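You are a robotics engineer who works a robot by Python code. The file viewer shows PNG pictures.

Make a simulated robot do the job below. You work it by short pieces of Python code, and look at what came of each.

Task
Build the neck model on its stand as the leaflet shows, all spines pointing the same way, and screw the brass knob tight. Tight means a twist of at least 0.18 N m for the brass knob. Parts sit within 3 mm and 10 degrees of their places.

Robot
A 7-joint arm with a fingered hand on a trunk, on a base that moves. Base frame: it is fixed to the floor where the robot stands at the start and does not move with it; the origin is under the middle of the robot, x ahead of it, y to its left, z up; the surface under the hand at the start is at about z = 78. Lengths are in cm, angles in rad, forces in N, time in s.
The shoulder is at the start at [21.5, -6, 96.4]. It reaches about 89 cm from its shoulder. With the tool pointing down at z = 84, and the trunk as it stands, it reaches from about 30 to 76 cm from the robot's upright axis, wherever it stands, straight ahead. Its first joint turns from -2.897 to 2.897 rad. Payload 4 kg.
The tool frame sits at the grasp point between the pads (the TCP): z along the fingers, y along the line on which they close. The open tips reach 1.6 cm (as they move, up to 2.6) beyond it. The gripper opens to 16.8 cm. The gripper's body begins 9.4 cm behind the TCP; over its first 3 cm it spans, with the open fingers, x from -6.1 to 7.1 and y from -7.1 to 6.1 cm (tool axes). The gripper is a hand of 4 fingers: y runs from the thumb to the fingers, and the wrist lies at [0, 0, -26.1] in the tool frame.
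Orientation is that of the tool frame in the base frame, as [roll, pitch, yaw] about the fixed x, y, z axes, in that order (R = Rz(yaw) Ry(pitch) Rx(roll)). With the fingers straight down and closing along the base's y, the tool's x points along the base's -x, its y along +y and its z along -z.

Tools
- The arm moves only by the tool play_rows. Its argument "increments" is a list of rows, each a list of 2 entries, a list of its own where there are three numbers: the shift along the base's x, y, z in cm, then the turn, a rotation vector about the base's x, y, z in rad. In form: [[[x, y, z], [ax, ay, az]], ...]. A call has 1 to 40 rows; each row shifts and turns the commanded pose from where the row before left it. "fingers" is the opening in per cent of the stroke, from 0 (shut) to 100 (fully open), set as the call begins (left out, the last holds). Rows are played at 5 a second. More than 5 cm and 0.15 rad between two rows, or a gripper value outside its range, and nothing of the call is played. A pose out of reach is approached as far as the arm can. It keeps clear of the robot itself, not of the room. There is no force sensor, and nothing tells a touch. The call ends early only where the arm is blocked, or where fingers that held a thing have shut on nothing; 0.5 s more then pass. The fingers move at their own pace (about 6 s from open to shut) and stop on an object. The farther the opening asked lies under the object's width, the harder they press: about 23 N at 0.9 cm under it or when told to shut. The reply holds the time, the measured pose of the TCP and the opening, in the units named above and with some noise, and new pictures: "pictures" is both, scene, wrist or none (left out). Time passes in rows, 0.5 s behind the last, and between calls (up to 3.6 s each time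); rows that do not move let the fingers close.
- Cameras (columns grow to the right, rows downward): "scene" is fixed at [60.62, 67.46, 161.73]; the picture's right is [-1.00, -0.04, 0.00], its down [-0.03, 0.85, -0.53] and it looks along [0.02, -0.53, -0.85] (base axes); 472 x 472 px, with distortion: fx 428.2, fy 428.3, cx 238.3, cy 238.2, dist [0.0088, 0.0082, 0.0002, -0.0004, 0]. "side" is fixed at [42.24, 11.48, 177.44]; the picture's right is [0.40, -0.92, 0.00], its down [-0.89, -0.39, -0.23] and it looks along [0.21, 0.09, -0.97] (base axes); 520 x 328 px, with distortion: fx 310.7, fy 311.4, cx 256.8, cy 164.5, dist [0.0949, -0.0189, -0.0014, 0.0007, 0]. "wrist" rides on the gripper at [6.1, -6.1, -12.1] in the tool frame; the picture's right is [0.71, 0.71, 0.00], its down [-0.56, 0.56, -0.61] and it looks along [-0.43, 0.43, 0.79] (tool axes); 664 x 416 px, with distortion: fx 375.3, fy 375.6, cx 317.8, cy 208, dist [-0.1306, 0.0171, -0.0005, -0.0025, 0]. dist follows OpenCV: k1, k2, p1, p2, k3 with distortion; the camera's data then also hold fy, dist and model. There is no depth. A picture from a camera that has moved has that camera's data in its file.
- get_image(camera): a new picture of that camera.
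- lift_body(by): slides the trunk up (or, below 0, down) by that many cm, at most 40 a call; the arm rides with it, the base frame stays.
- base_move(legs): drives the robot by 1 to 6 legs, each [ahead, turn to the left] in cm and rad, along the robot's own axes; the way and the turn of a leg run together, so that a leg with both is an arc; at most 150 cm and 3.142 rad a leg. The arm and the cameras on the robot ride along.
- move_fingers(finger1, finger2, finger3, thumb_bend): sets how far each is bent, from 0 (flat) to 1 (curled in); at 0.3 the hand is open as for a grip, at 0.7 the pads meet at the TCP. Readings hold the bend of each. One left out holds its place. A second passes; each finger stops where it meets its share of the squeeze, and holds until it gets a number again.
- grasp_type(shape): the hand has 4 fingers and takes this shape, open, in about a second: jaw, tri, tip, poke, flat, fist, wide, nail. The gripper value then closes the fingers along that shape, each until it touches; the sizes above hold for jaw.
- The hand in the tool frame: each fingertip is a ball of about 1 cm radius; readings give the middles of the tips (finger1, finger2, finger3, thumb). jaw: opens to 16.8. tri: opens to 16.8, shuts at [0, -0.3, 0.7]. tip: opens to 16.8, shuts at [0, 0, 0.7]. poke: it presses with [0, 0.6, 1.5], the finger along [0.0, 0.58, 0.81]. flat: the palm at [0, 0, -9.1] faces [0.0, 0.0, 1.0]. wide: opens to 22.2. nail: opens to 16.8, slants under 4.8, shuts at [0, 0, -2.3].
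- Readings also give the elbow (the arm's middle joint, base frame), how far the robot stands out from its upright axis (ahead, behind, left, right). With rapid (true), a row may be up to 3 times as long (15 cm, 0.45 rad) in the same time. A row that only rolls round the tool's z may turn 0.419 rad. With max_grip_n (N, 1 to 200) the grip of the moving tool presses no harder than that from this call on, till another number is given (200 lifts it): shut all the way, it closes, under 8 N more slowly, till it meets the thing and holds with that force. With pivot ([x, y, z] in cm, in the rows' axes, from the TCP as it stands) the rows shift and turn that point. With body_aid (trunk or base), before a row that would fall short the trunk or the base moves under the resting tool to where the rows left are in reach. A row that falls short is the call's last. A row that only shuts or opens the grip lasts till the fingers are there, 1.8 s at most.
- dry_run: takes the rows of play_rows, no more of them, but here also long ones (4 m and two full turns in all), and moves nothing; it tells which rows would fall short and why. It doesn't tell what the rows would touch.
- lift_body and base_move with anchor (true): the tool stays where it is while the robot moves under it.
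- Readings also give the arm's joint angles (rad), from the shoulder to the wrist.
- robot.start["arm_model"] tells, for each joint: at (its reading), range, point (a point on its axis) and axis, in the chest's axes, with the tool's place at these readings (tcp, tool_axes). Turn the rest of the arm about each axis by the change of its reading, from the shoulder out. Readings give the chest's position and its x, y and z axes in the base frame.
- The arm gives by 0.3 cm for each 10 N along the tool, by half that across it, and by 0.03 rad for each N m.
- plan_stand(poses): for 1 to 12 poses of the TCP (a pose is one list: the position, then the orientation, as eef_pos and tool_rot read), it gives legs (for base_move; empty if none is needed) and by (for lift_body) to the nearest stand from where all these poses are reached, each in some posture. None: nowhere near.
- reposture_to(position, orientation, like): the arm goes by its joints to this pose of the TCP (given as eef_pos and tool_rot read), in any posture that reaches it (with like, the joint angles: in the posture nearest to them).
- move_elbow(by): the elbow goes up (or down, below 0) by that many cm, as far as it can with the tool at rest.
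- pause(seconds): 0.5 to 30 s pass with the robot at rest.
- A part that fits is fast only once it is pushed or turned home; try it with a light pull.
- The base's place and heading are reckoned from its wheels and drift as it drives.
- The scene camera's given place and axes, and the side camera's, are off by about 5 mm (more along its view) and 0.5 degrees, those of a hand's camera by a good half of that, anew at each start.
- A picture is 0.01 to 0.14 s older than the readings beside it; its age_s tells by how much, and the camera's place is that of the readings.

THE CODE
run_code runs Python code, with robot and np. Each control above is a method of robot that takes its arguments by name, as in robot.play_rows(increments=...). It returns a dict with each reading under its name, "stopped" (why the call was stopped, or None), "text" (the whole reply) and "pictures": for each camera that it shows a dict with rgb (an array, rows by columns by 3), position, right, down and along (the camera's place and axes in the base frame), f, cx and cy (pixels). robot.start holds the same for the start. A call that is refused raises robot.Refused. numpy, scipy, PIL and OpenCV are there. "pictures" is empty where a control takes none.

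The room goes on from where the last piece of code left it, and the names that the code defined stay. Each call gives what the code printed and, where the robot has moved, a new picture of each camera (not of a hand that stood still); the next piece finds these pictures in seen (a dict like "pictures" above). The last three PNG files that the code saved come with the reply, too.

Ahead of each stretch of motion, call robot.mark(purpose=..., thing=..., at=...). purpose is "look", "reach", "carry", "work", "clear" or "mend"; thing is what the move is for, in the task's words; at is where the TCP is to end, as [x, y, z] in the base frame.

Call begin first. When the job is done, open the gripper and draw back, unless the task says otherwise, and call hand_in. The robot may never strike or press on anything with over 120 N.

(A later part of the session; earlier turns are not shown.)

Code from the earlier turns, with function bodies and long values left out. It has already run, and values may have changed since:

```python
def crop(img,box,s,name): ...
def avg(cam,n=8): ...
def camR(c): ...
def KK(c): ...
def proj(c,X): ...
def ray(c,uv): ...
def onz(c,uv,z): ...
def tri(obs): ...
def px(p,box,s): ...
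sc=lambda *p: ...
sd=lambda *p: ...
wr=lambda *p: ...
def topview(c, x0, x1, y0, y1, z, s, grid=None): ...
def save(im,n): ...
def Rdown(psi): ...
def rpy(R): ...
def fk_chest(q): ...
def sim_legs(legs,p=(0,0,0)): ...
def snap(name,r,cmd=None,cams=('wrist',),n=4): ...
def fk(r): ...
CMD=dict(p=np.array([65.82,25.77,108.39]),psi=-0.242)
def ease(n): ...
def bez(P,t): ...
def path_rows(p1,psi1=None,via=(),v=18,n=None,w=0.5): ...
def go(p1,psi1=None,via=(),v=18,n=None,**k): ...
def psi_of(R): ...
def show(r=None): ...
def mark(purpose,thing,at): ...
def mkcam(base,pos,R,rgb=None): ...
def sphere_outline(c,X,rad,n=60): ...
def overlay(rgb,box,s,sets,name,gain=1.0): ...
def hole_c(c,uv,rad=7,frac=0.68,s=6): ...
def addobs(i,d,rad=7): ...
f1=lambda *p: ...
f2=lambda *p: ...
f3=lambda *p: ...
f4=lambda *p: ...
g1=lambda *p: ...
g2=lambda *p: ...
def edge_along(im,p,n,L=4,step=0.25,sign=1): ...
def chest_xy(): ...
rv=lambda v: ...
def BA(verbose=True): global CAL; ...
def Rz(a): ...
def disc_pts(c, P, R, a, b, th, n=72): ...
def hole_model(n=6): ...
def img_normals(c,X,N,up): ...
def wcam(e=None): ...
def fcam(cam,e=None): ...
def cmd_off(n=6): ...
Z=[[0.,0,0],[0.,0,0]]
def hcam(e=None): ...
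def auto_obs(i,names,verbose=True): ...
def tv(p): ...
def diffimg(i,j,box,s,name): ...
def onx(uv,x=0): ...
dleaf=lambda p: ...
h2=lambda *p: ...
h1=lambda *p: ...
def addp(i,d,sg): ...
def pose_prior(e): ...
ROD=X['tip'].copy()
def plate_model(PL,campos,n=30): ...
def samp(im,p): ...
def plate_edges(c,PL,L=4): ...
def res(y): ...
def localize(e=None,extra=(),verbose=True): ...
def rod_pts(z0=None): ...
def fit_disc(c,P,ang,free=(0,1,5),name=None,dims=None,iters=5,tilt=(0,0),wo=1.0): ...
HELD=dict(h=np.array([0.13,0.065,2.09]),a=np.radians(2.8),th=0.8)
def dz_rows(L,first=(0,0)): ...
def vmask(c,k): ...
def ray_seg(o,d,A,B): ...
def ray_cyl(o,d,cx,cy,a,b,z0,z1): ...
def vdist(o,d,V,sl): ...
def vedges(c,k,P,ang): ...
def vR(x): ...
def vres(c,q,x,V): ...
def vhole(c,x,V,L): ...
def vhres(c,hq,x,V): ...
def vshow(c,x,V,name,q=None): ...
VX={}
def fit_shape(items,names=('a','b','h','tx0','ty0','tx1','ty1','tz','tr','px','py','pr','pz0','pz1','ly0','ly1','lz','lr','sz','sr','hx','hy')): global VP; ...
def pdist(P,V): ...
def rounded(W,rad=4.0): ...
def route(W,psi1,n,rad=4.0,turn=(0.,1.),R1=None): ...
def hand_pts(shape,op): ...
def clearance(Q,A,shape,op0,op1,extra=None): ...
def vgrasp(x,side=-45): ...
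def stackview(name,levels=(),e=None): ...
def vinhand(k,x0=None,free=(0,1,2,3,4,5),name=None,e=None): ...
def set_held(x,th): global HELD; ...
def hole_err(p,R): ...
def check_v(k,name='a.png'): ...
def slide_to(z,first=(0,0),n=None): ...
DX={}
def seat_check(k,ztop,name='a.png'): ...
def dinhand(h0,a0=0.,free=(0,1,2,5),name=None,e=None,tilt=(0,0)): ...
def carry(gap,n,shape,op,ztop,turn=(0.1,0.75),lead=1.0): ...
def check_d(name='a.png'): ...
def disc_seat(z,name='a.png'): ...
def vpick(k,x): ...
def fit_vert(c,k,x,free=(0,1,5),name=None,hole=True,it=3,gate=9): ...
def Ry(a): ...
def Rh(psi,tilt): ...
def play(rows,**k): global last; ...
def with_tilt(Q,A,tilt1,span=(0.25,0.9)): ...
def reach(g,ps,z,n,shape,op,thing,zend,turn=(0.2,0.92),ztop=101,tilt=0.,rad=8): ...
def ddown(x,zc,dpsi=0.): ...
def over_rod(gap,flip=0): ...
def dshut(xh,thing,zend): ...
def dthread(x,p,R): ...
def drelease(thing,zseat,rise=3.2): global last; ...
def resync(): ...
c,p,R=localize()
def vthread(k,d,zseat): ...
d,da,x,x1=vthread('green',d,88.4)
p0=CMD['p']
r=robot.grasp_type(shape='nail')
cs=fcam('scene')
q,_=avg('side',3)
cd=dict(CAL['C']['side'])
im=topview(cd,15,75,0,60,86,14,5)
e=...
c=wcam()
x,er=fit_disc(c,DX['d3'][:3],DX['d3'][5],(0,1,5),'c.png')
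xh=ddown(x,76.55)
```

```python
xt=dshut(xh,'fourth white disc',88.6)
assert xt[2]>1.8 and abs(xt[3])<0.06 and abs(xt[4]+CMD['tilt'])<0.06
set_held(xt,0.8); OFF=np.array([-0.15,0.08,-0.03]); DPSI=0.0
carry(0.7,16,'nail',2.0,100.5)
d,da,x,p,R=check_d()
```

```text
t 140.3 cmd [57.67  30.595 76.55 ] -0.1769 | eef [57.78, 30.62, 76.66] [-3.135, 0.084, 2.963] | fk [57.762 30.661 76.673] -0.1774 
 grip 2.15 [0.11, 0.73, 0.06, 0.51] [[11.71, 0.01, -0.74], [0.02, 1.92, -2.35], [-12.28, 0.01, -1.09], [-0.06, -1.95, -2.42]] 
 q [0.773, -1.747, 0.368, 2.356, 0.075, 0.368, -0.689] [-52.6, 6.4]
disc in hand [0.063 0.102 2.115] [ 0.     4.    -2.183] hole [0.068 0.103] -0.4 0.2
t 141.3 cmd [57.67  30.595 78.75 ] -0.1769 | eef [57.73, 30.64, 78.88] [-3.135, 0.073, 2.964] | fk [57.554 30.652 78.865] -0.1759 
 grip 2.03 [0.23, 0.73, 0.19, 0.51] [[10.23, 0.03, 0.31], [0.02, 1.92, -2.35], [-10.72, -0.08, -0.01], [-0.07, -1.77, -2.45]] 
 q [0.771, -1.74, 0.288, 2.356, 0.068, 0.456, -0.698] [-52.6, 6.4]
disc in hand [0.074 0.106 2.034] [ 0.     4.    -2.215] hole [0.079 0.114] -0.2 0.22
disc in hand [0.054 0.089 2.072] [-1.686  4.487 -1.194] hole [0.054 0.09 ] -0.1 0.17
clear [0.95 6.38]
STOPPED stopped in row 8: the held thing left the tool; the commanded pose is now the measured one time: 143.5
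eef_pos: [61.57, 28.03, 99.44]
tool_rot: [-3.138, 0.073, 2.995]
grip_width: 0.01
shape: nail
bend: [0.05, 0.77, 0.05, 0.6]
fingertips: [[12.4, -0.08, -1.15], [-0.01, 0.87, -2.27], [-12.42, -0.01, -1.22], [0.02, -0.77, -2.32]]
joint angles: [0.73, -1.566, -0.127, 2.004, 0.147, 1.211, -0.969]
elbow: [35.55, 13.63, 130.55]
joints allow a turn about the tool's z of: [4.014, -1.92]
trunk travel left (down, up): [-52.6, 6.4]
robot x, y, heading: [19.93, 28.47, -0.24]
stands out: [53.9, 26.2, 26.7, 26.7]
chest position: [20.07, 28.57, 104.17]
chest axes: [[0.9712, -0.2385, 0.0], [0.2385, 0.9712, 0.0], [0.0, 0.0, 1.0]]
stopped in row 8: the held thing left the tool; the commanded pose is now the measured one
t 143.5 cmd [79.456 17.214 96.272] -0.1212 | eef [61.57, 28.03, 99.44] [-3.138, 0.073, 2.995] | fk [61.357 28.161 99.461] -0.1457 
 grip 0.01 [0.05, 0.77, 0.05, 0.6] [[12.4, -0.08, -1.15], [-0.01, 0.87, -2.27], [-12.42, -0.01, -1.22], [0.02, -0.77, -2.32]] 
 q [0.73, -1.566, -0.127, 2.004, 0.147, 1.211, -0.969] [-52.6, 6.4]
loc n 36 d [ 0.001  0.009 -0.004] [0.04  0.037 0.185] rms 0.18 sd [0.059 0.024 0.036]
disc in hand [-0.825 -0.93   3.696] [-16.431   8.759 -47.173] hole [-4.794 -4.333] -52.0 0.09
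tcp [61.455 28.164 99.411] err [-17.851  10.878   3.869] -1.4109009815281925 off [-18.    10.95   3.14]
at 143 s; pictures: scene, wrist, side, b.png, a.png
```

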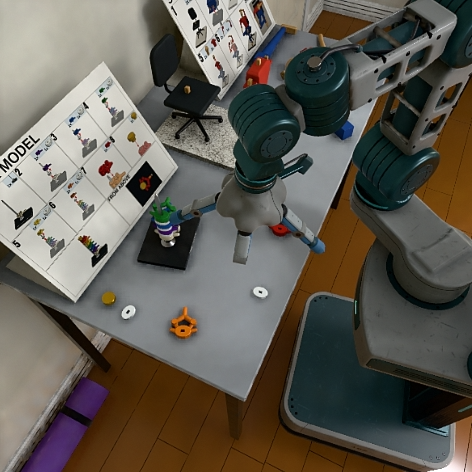

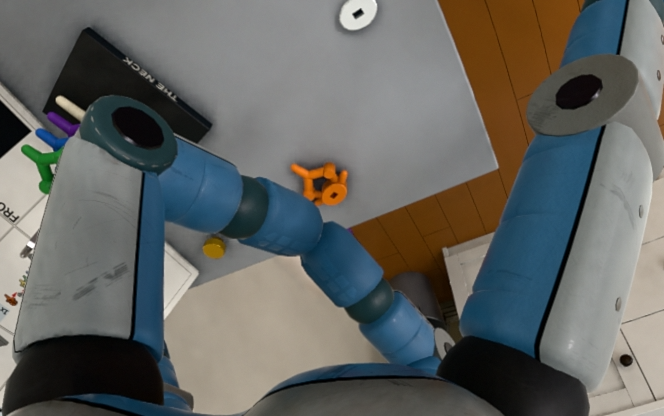

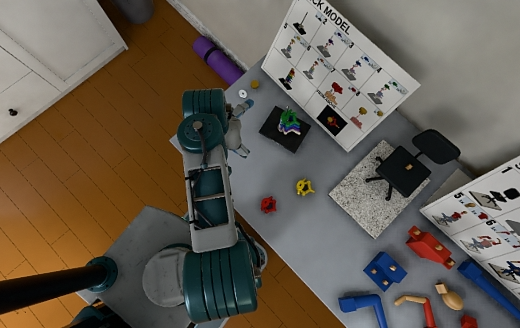

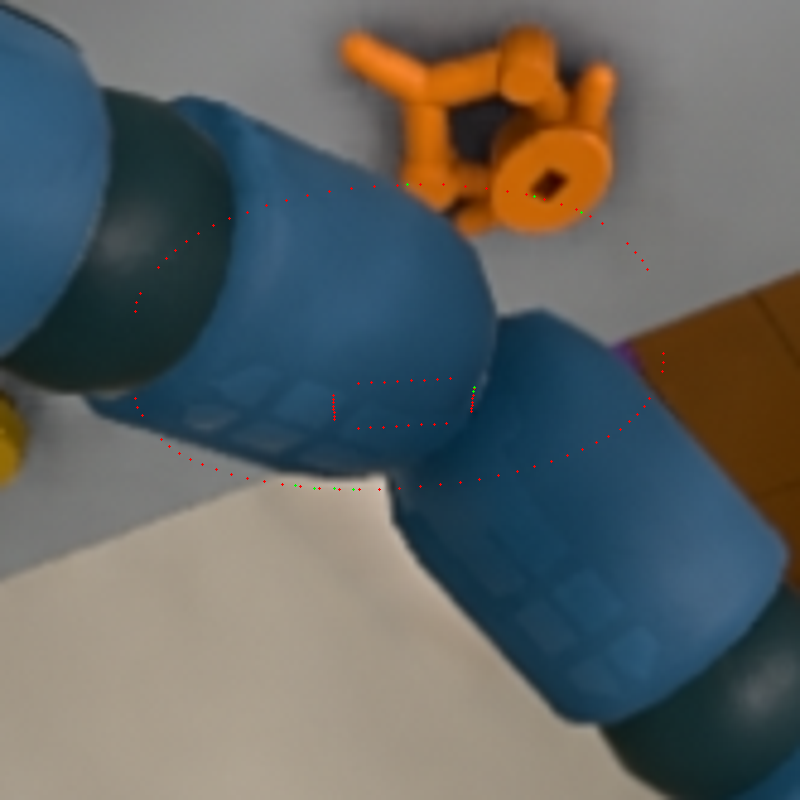

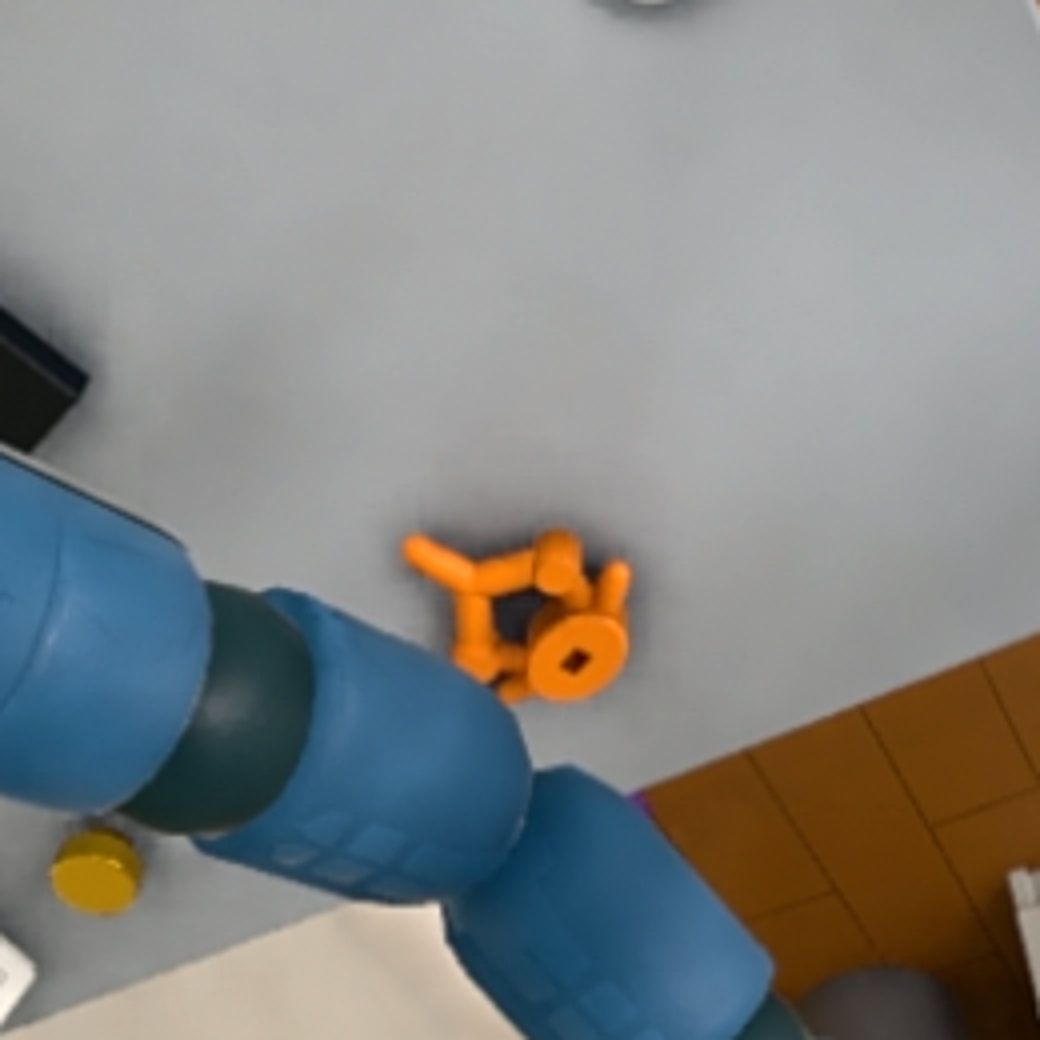

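```python
resync(); c=wcam(); P0=onz(c,hole_c(c,(358,13),10),78.76); print(P0)
best=min([fit_disc(c,P0,np.radians(a),(0,1,5)) for a in(-40,-25,-10)],key=lambda t:t[1]); x,er=fit_disc(c,best[0][:3],best[0][5],(0,1,5),'b.png'); print(x[:3],np.degrees(x[5]),er)
assert er<0.35 and -50<np.degrees(x[5])<10
DX['d3']=x[:6]; t=x[:3]+Rz(x[5])@[0.12,0,0]; t[2]=80.8
rows,Q,A=route([[t[0],t[1],91],t],x[5],11,rad=6,turn=(0,0.8)); print(clearance(Q,A,'nail',0,3.5)); tx=robot.dry_run(increments=rows)['text']; assert tx.startswith('every'),tx
mark('mend','fourth white disc',[t[0],t[1],76.7])
r=play(rows,fingers=21); show(); e=snap('hover',r,dict(CMD))
c=wcam(); x,er=fit_disc(c,DX['d3'][:3],DX['d3'][5],(0,1,5),'c.png'); print(x[:3],np.degrees(x[5]),er,pose_prior(e)[0])
assert er<0.3 and np.linalg.norm(x[:2]-DX['d3'][:2])<0.3
xh=ddown(x,76.72-(pose_prior(e)[0][2]-CMD['p'][2])*0.7-0.05)
```

```text
resync [79.456 17.214 96.272] -> [61.447 28.198 99.539]
{'p': array([61.447, 28.198, 99.539]), 'psi': np.float64(-0.14685468555138514), 'tilt': -0.073} roll -0.003583077506687772
[58.094 28.669 78.76 ]
[58.074 28.667 78.76 ] -16.1683246179021 0.30128566327930256
[ 9.44 19.07]
t 146.3 cmd [58.189 28.633 80.8  ] -0.2822 | eef [58.24, 28.78, 80.77] [-3.14, 0.067, 2.862] | fk [58.179 28.748 80.682] -0.2791 
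 grip 3.55 [0.05, 0.69, 0.05, 0.45] [[12.4, -0.08, -1.15], [-0.03, 2.66, -2.26], [-12.42, -0.01, -1.22], [0.01, -2.69, -2.39]] 
 q [0.784, -1.682, 0.213, 2.368, 0.065, 0.52, -0.668] [-52.6, 6.4]
[58.099 28.798 78.76 ] -17.899167776687385 0.16571418320944228 [58.221 28.771 80.656]
t 147.9 cmd [58.183 28.624 76.771] -0.3156 | eef [58.19, 28.45, 76.73] [3.14, 0.075, 2.827] | fk [58.056 28.622 76.741] -0.3135 
 grip 3.55 [0.05, 0.69, 0.05, 0.45] [[12.4, -0.08, -1.15], [0.03, 2.73, -2.38], [-12.42, -0.01, -1.22], [0.01, -2.69, -2.39]] 
 q [0.771, -1.674, 0.347, 2.388, 0.066, 0.365, -0.62] [-52.6, 6.4]
[58.156 28.55  76.704]
disc in hand [0.016 0.135 2.03 ] [ 0.     4.183 -1.103] hole [0.017 0.135] 0.2 0.17
at 148 s; pictures: scene, wrist, side, b.png, c.png, a.png
```

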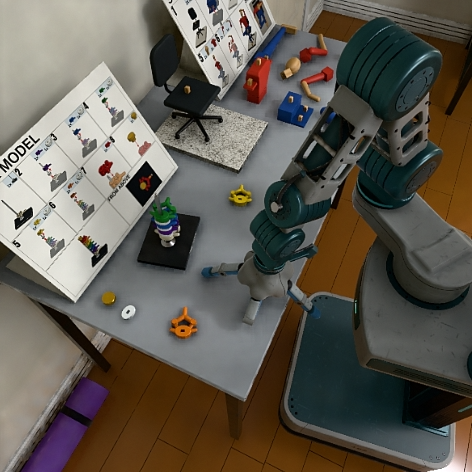

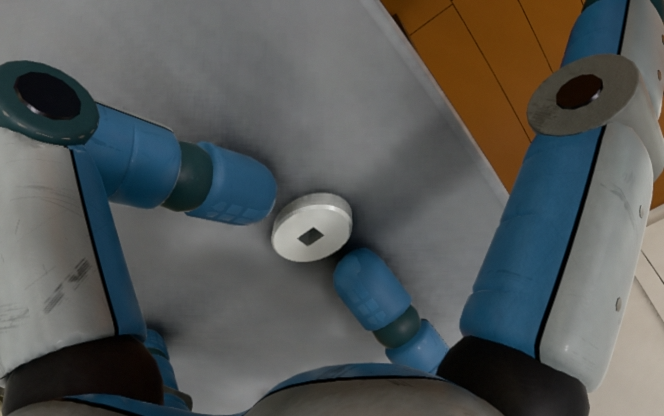

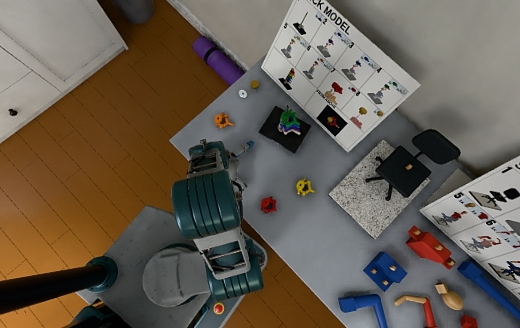

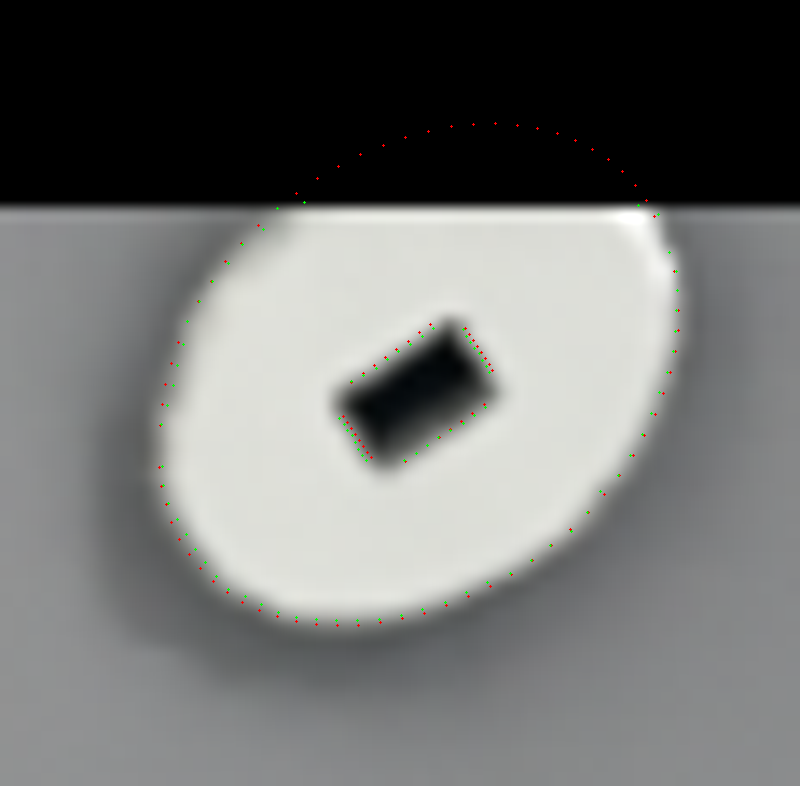

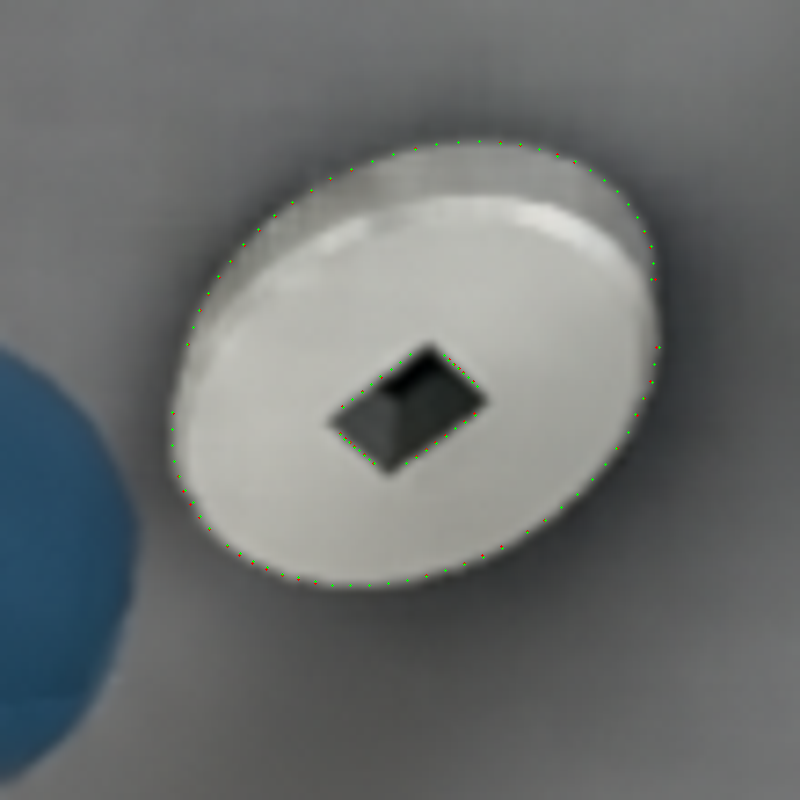

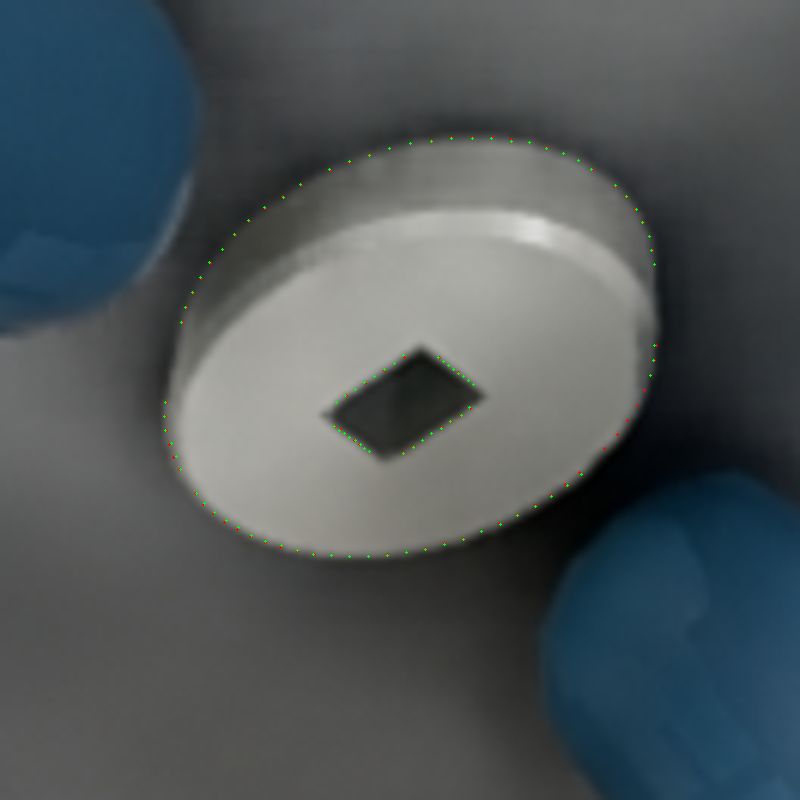

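```python
r=play([[(Rz(CMD['psi'])@[0,0.09,-0.03]).tolist(),[0.,0,0]]]+[Z]*6,fingers=0,max_grip_n=2.5); show()
e=snap('shut',r,dict(CMD)); e['contact']=True; xt=dinhand(xh[:3]*[1,0.3,1],xh[5],free=range(6),name='b.png',tilt=(0,-CMD['tilt']))
assert 1.8<r['grip_width']<2.5
mark('carry','fourth white disc',[79.2,17.3,88.6])
r=play(dz_rows([-0.5,-0.7,-0.5])); show()
e=snap('lift',r,dict(CMD)); xt=dinhand(xt[:3],xt[5],free=range(6),tilt=(0,-CMD['tilt']))
r=robot.pause(seconds=2.5); last=r; show()
e=snap('lift',r,dict(CMD)); xt=dinhand(xt[:3],xt[5],free=range(6),name='a.png',tilt=(0,-CMD['tilt']))
```

```text
t 150.1 cmd [58.211 28.71  76.741] -0.3156 | eef [58.34, 28.67, 76.9] [-3.141, 0.082, 2.828] | fk [58.26  28.709 76.882] -0.3152 
 grip 2.01 [0.14, 0.73, 0.08, 0.5] [[11.35, -0.04, -0.57], [-0.04, 1.94, -2.29], [-11.95, -0.01, -1.03], [-0.05, -2.08, -2.4]] 
 q [0.766, -1.677, 0.344, 2.386, 0.075, 0.367, -0.614] [-52.6, 6.4]
disc in hand [-0.048  0.007  2.048] [-0.602  4.644 -0.755] hole [-0.05   0.008] 0.1 0.15
t 151.1 cmd [58.211 28.71  78.441] -0.3156 | eef [58.38, 28.76, 78.35] [-3.14, 0.07, 2.827] | fk [58.214 28.862 78.375] -0.3143 
 grip 2.01 [0.14, 0.73, 0.14, 0.5] [[11.35, -0.04, -0.57], [-0.04, 1.94, -2.29], [-11.41, 0.02, -0.46], [-0.05, -2.08, -2.4]] 
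 q [0.764, -1.669, 0.29, 2.381, 0.066, 0.431, -0.621] [-52.6, 6.4]
disc in hand [-0.043  0.012  2.041] [-0.956  4.531 -0.772] hole [-0.044  0.012] -0.0 0.15
t 153.6 cmd [58.211 28.71  78.441] -0.3156 | eef [58.38, 28.76, 78.34] [-3.138, 0.07, 2.827] | fk [58.188 28.845 78.352] -0.3144 
 grip 2.01 [0.14, 0.73, 0.14, 0.5] [[11.35, -0.04, -0.57], [-0.04, 1.94, -2.29], [-11.29, 0.01, -0.39], [-0.05, -2.08, -2.4]] 
 q [0.764, -1.669, 0.291, 2.381, 0.066, 0.431, -0.621] [-52.6, 6.4]
disc in hand [-0.043  0.013  2.039] [-0.97   4.519 -0.788] hole [-0.043  0.013] -0.1 0.15
at 154 s; pictures: scene, wrist, side, b.png, a.png
```

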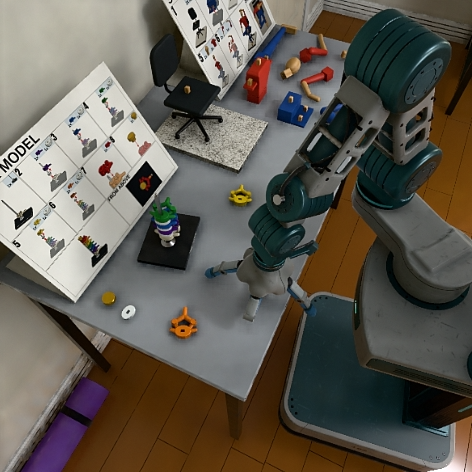

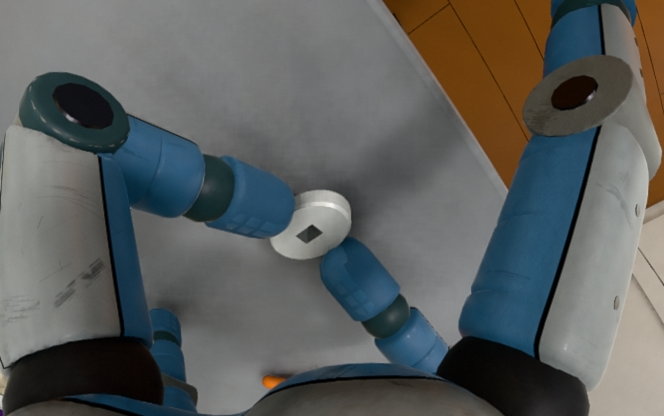

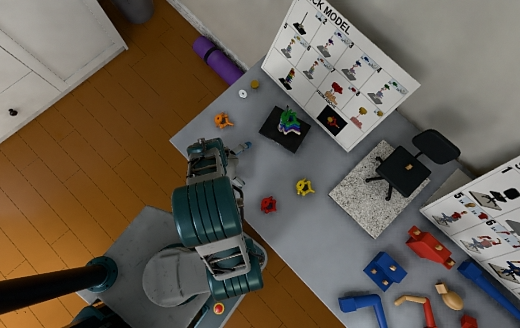

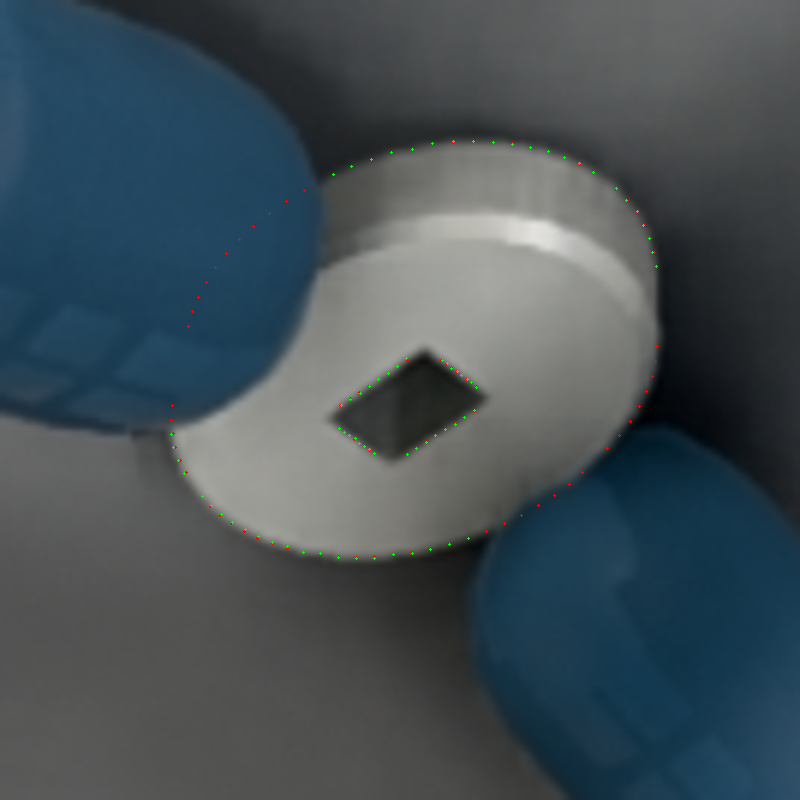

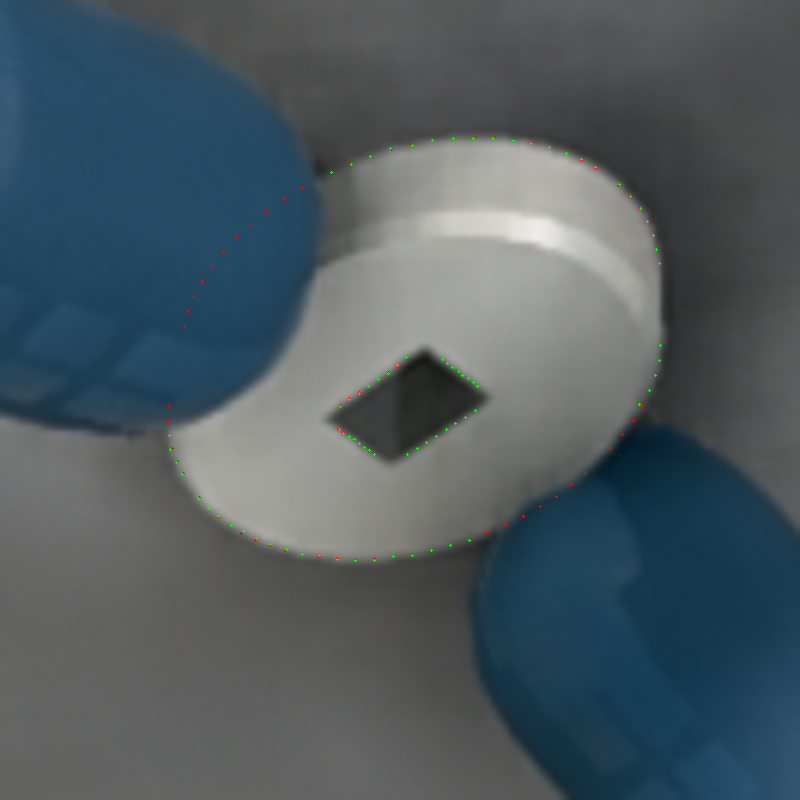

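```python
set_held(xt,0.8); OFF=np.array([-0.08,0.08,-0.08]); DPSI=0.0
carry(0.7,17,'nail',2.0,100.6,lead=4)
d,da,x,p,R=check_d()
```

```text
clear [1.06 6.4 ]
t 157.5 cmd [79.491 17.267 96.362] -0.1283 | eef [79.5, 17.34, 96.2] [-3.138, 0.076, 3.014] | fk [79.446 17.284 96.251] -0.1277 
 grip 2.0 [0.14, 0.73, 0.14, 0.5] [[11.35, -0.04, -0.57], [-0.02, 1.86, -2.39], [-11.38, -0.01, -0.37], [-0.05, -2.02, -2.33]] 
 q [0.695, -1.037, 0.398, 1.461, 0.056, 1.21, -1.395] [-52.6, 6.4]
loc n 38 d [-0.015 -0.113 -0.02 ] [-0.195  0.004  0.156] rms 0.2 sd [0.031 0.017 0.028]
disc in hand [-0.057 -0.032  2.062] [ 1.771  4.347 -1.212] hole [-0.058 -0.031] -1.0 0.15
tcp [79.448 17.223 96.199] err [ 0.034 -0.12   0.616] -0.00289041453830937 off [-0.043 -0.044 -0.164]
at 157 s; pictures: scene, wrist, side, b.png, a.png
```

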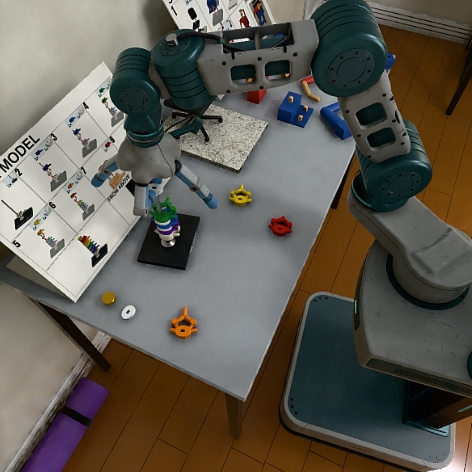

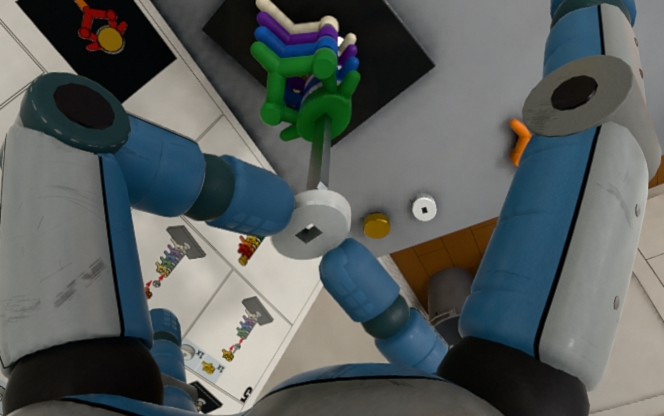

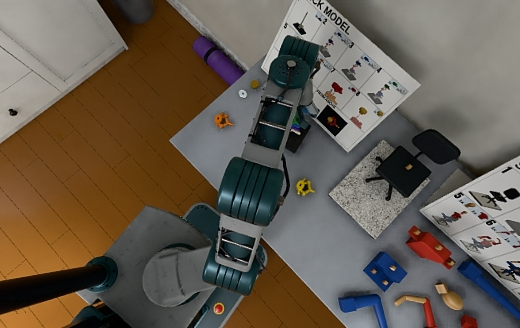

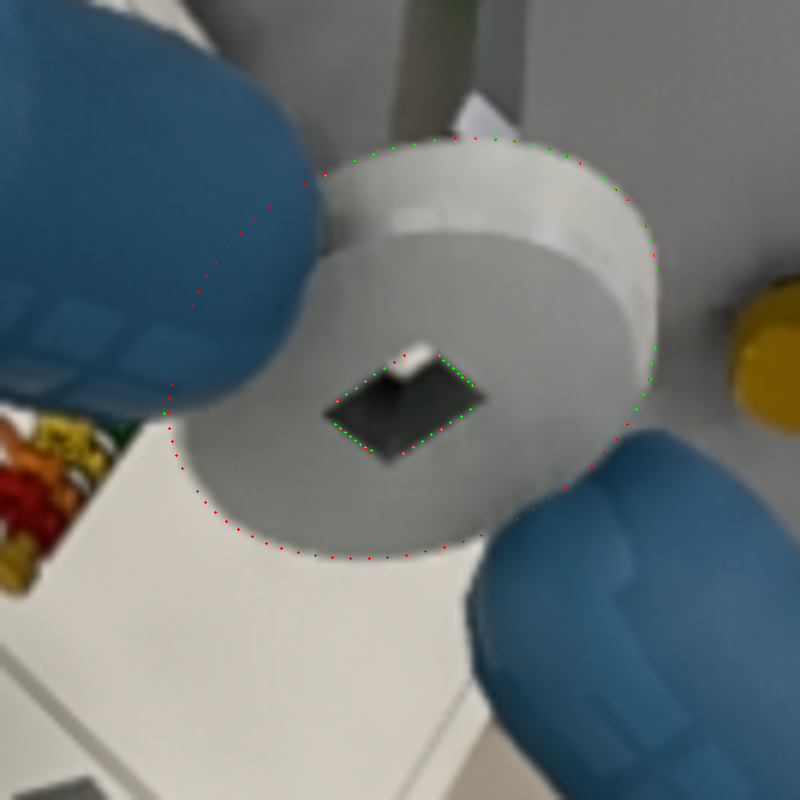

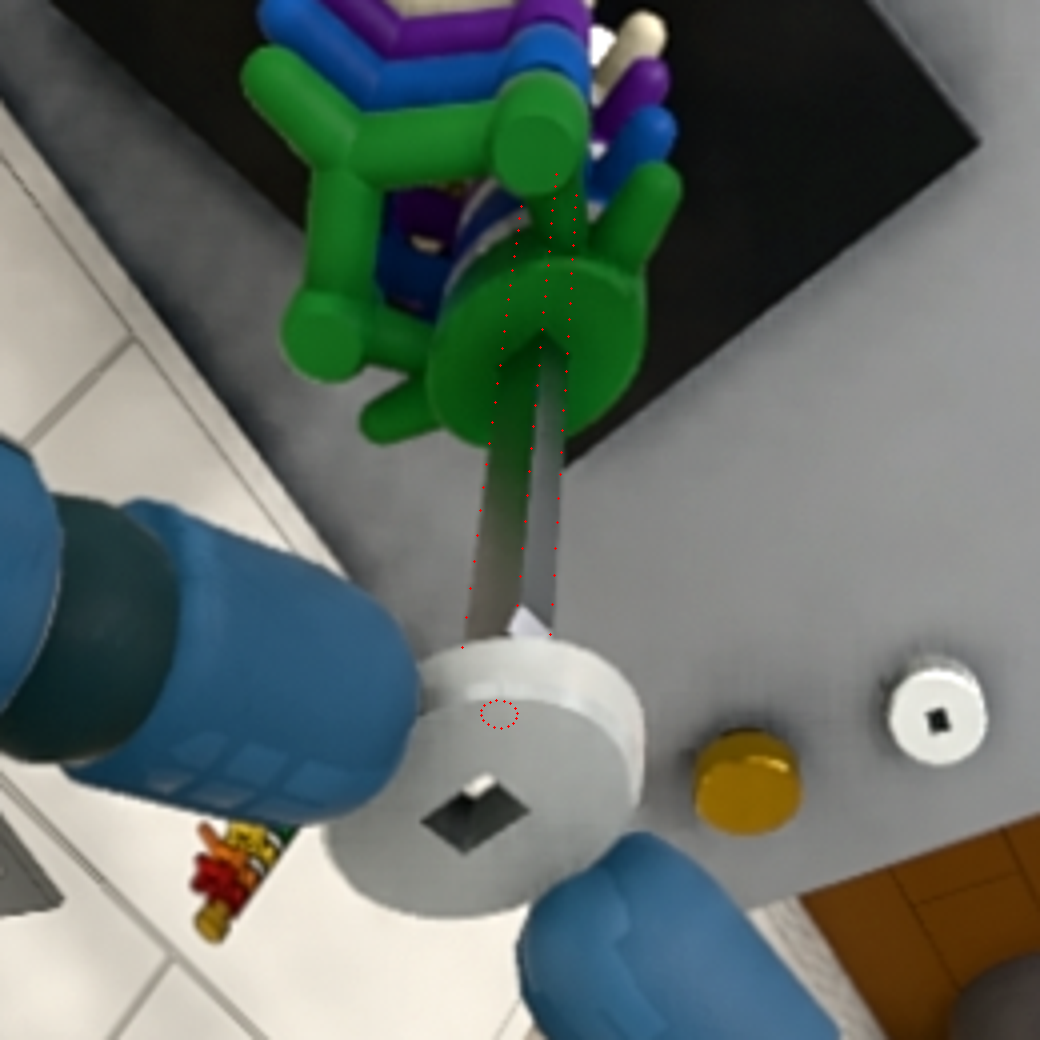

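```python
d=dthread(x,p,R)
```

```text
[ 0.019 -0.125  0.638]
t 158.8 cmd [79.474 17.367 94.624] -0.1283 | eef [79.46, 17.33, 94.52] [-3.138, 0.076, 3.014] | fk [79.361 17.38  94.645] -0.1271 
 grip 2.0 [0.14, 0.73, 0.14, 0.5] [[11.35, -0.04, -0.57], [-0.02, 1.86, -2.39], [-11.38, -0.01, -0.37], [-0.05, -2.02, -2.33]] 
 q [0.705, -1.051, 0.412, 1.497, 0.051, 1.159, -1.386] [-52.6, 6.4]
loc n 35 d [-0.038 -0.04  -0.017] [-0.082  0.081 -0.006] rms 0.21 sd [0.027 0.015 0.025]
[-0.033 -0.017 -1.025]
at 159 s; pictures: scene, wrist, side, a.png
```

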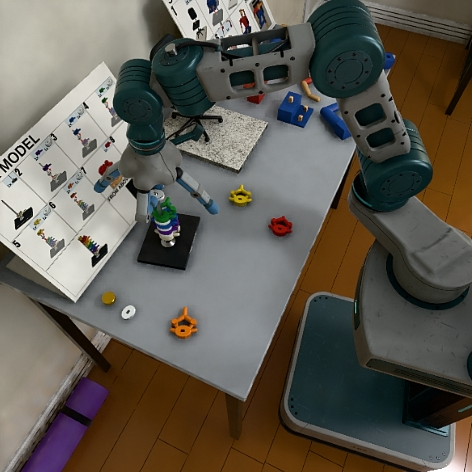

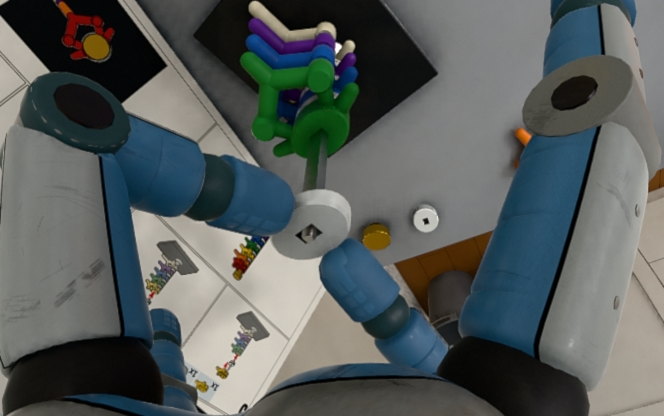

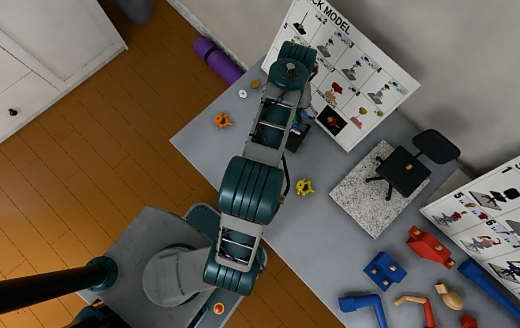

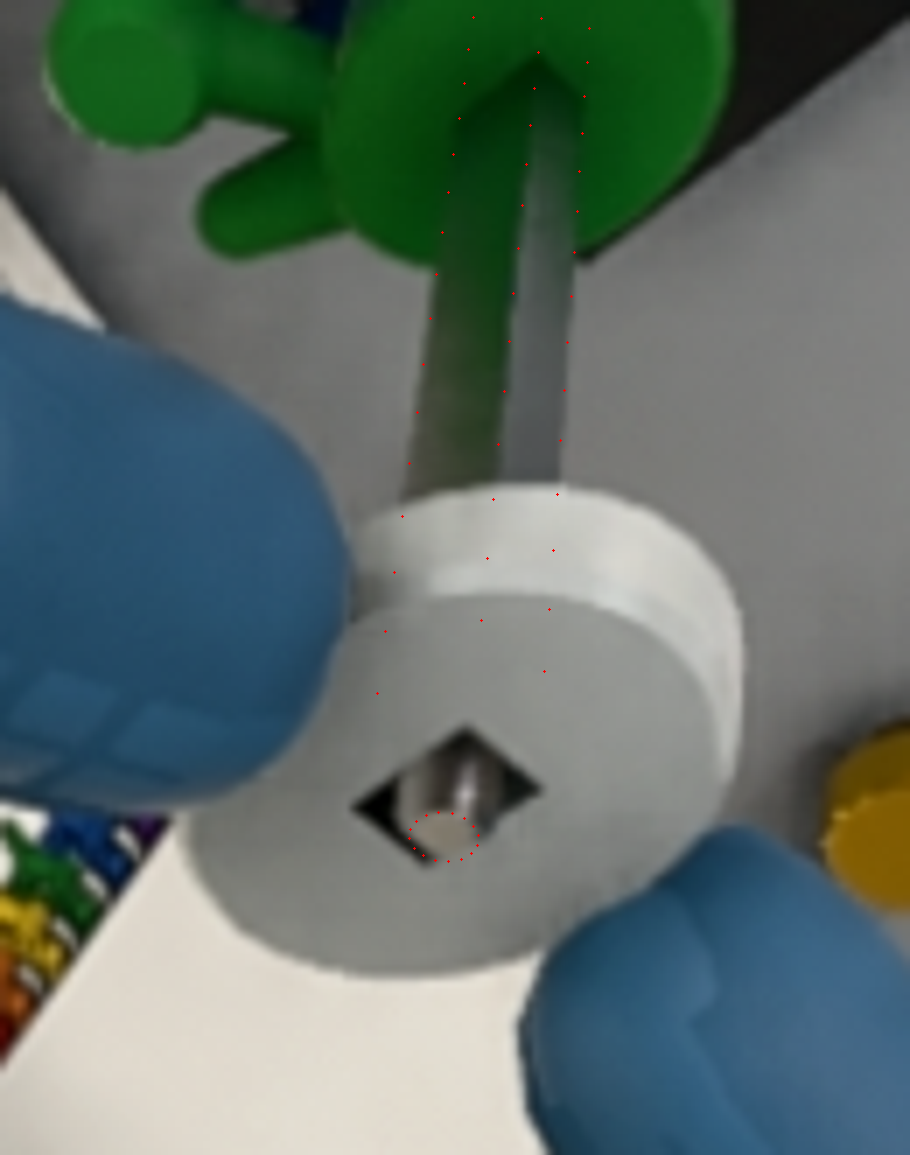

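```python
r=slide_to(88.68,(0.0,0.02),n=7); show()
if r['stopped']: resync()
e=snap('d',last,dict(CMD)); crop(e['img']['wrist']['rgb'],(190,30,450,290),3,'b.png')
drelease('fourth white disc',90.6,4.5)
```

```text
t 160.7 cmd [79.474 17.387 88.68 ] -0.1283 | eef [79.51, 17.32, 88.79] [-3.14, 0.079, 3.014] | fk [79.529 17.419 88.919] -0.1255 
 grip 1.83 [0.07, 0.74, 0.07, 0.52] [[12.14, -0.01, -1.05], [0.01, 1.73, -2.43], [-12.16, -0.1, -1.02], [-0.02, -1.68, -2.41]] 
 q [0.724, -1.07, 0.492, 1.583, 0.035, 0.99, -1.37] [-52.6, 6.4]
None
loc n 33 d [-0.017 -0.024 -0.023] [-0.054  0.025  0.07 ] rms 0.16 sd [0.035 0.014 0.023]
at 164 s; pictures: scene, wrist, side, b.png, a.png
```

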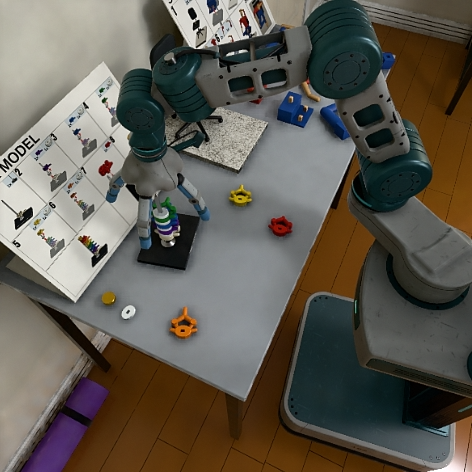

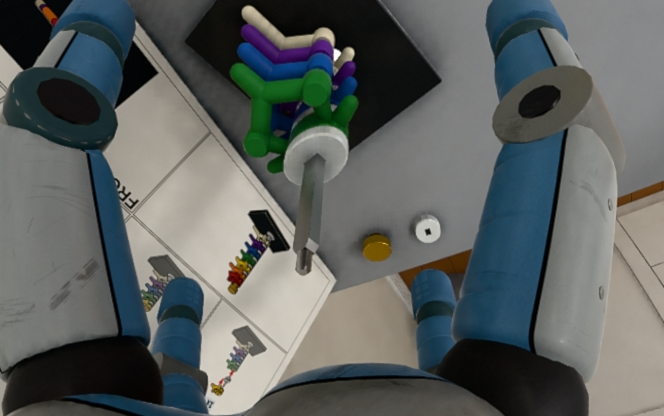

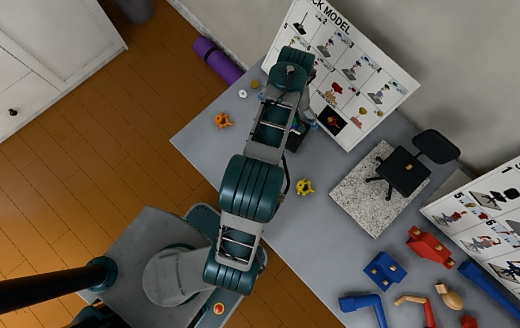

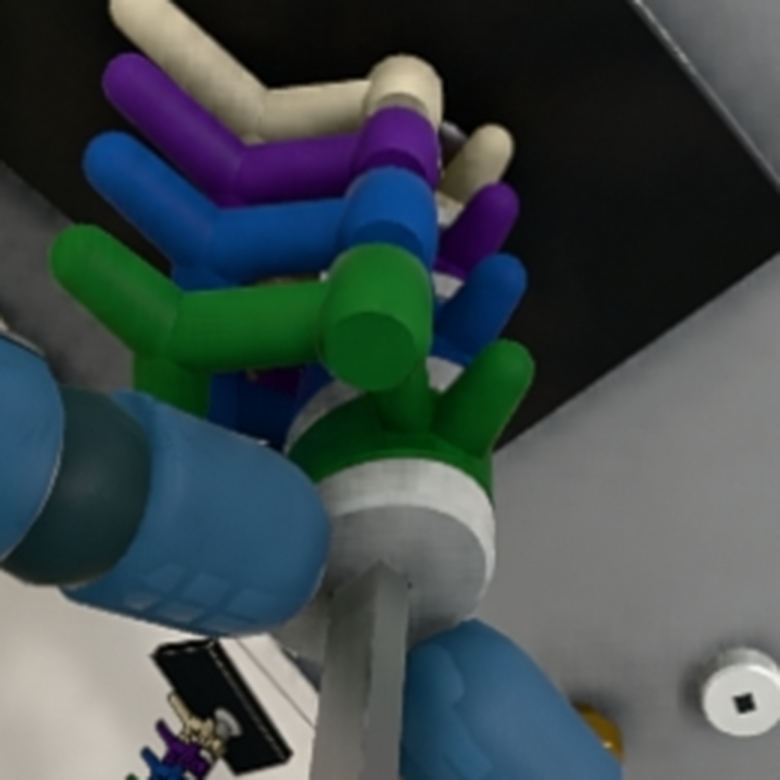

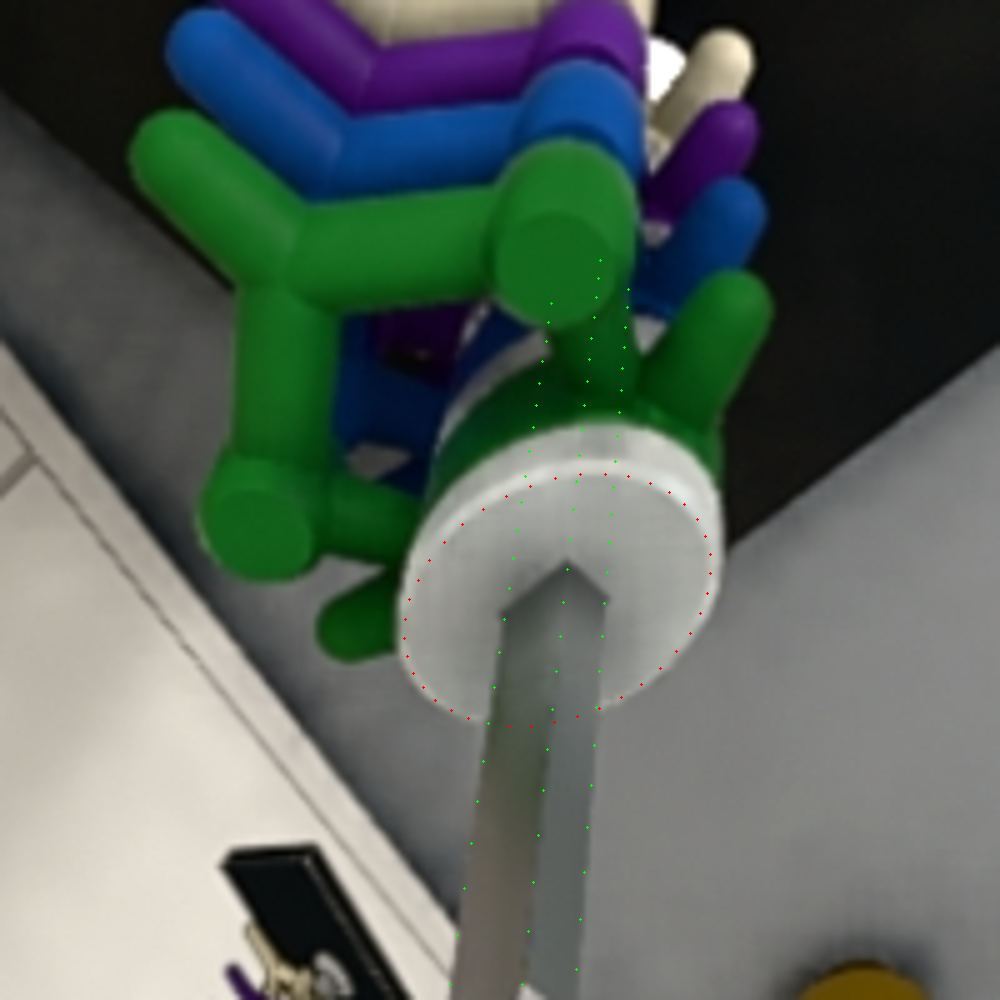

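```python
def reach(g,ps,z,n,shape,op,thing,zend,turn=(0.2,0.92),ztop=101,tilt=0.,rad=8):
    p0=CMD['p']; rows,Q,A=route([[p0[0],p0[1],ztop],[g[0],g[1],ztop],[g[0],g[1],z]],ps,n,rad=rad,turn=turn); rows=with_tilt(Q,A,tilt)
    cl=clearance(Q,A,shape,16.8,op*0.168); print('clear',cl); assert min(cl)>0.8
    t=robot.dry_run(increments=rows)['text']; assert t.startswith('every row'),t
    mark('reach',thing,[g[0],g[1],zend]); r=play(rows,fingers=op,max_grip_n=7); show()
    return snap('hover',r,dict(CMD),('wrist','scene'))
g,ps=vgrasp(VX['yellow']); print(g,np.degrees(ps))
e=reach(g,ps,83.0,19,'jaw',35,'yellow vertebra',79.85,rad=6)
c=wcam(); x,er,n=fit_vert(c,'yellow',VX['yellow'],(0,1,5),'c.png'); print(x,np.degrees(x[5]),er,n,pose_prior(e)[0])
assert er<0.6 and n>150 and np.linalg.norm(x[:2]-VX['yellow'][:2])<0.3 and last['grip_width']<6.2
vpick('yellow',x)
```

```text
[63.455  3.359 79.46 ] -50.55488951919318
clear [3.75 6.37]
t 168.1 cmd [63.455  3.359 83.   ] -0.8823 | eef [63.51, 3.23, 83.13] [-3.134, 0.0, 2.262] | fk [63.327  3.334 83.05 ] -0.8787 
 grip 5.83 [0.56, 0.56, 0.56, 0.56] [[3.82, 0.02, 0.67], [-0.02, 3.91, 0.66], [-3.88, 0.02, 0.7], [0.07, -3.96, 0.68]] 
 q [1.033, -1.042, 0.325, 2.079, 0.009, 0.744, -0.93] [-52.6, 6.4]
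[63.537  4.522 79.46   0.     0.    -0.029  4.536] -1.6457312760980471 1.497972050861073 305 [63.437  3.255 83.043]
Traceback (most recent call last):
  File "code75", line 11, in <module>
    assert er<0.6 and n>150 and np.linalg.norm(x[:2]-VX['yellow'][:2])<0.3 and last['grip_width']<6.2
           ^^^^^^^^^^^^^^^^^^^^^^^^^^^^^^^^^^^^^^^^^^^^^^^^^^^^^^^^^^^^^^^^^^^^^^^^^^^^^^^^^^^^^^^^^^
AssertionError
at 168 s; pictures: scene, wrist, side, c.png
```

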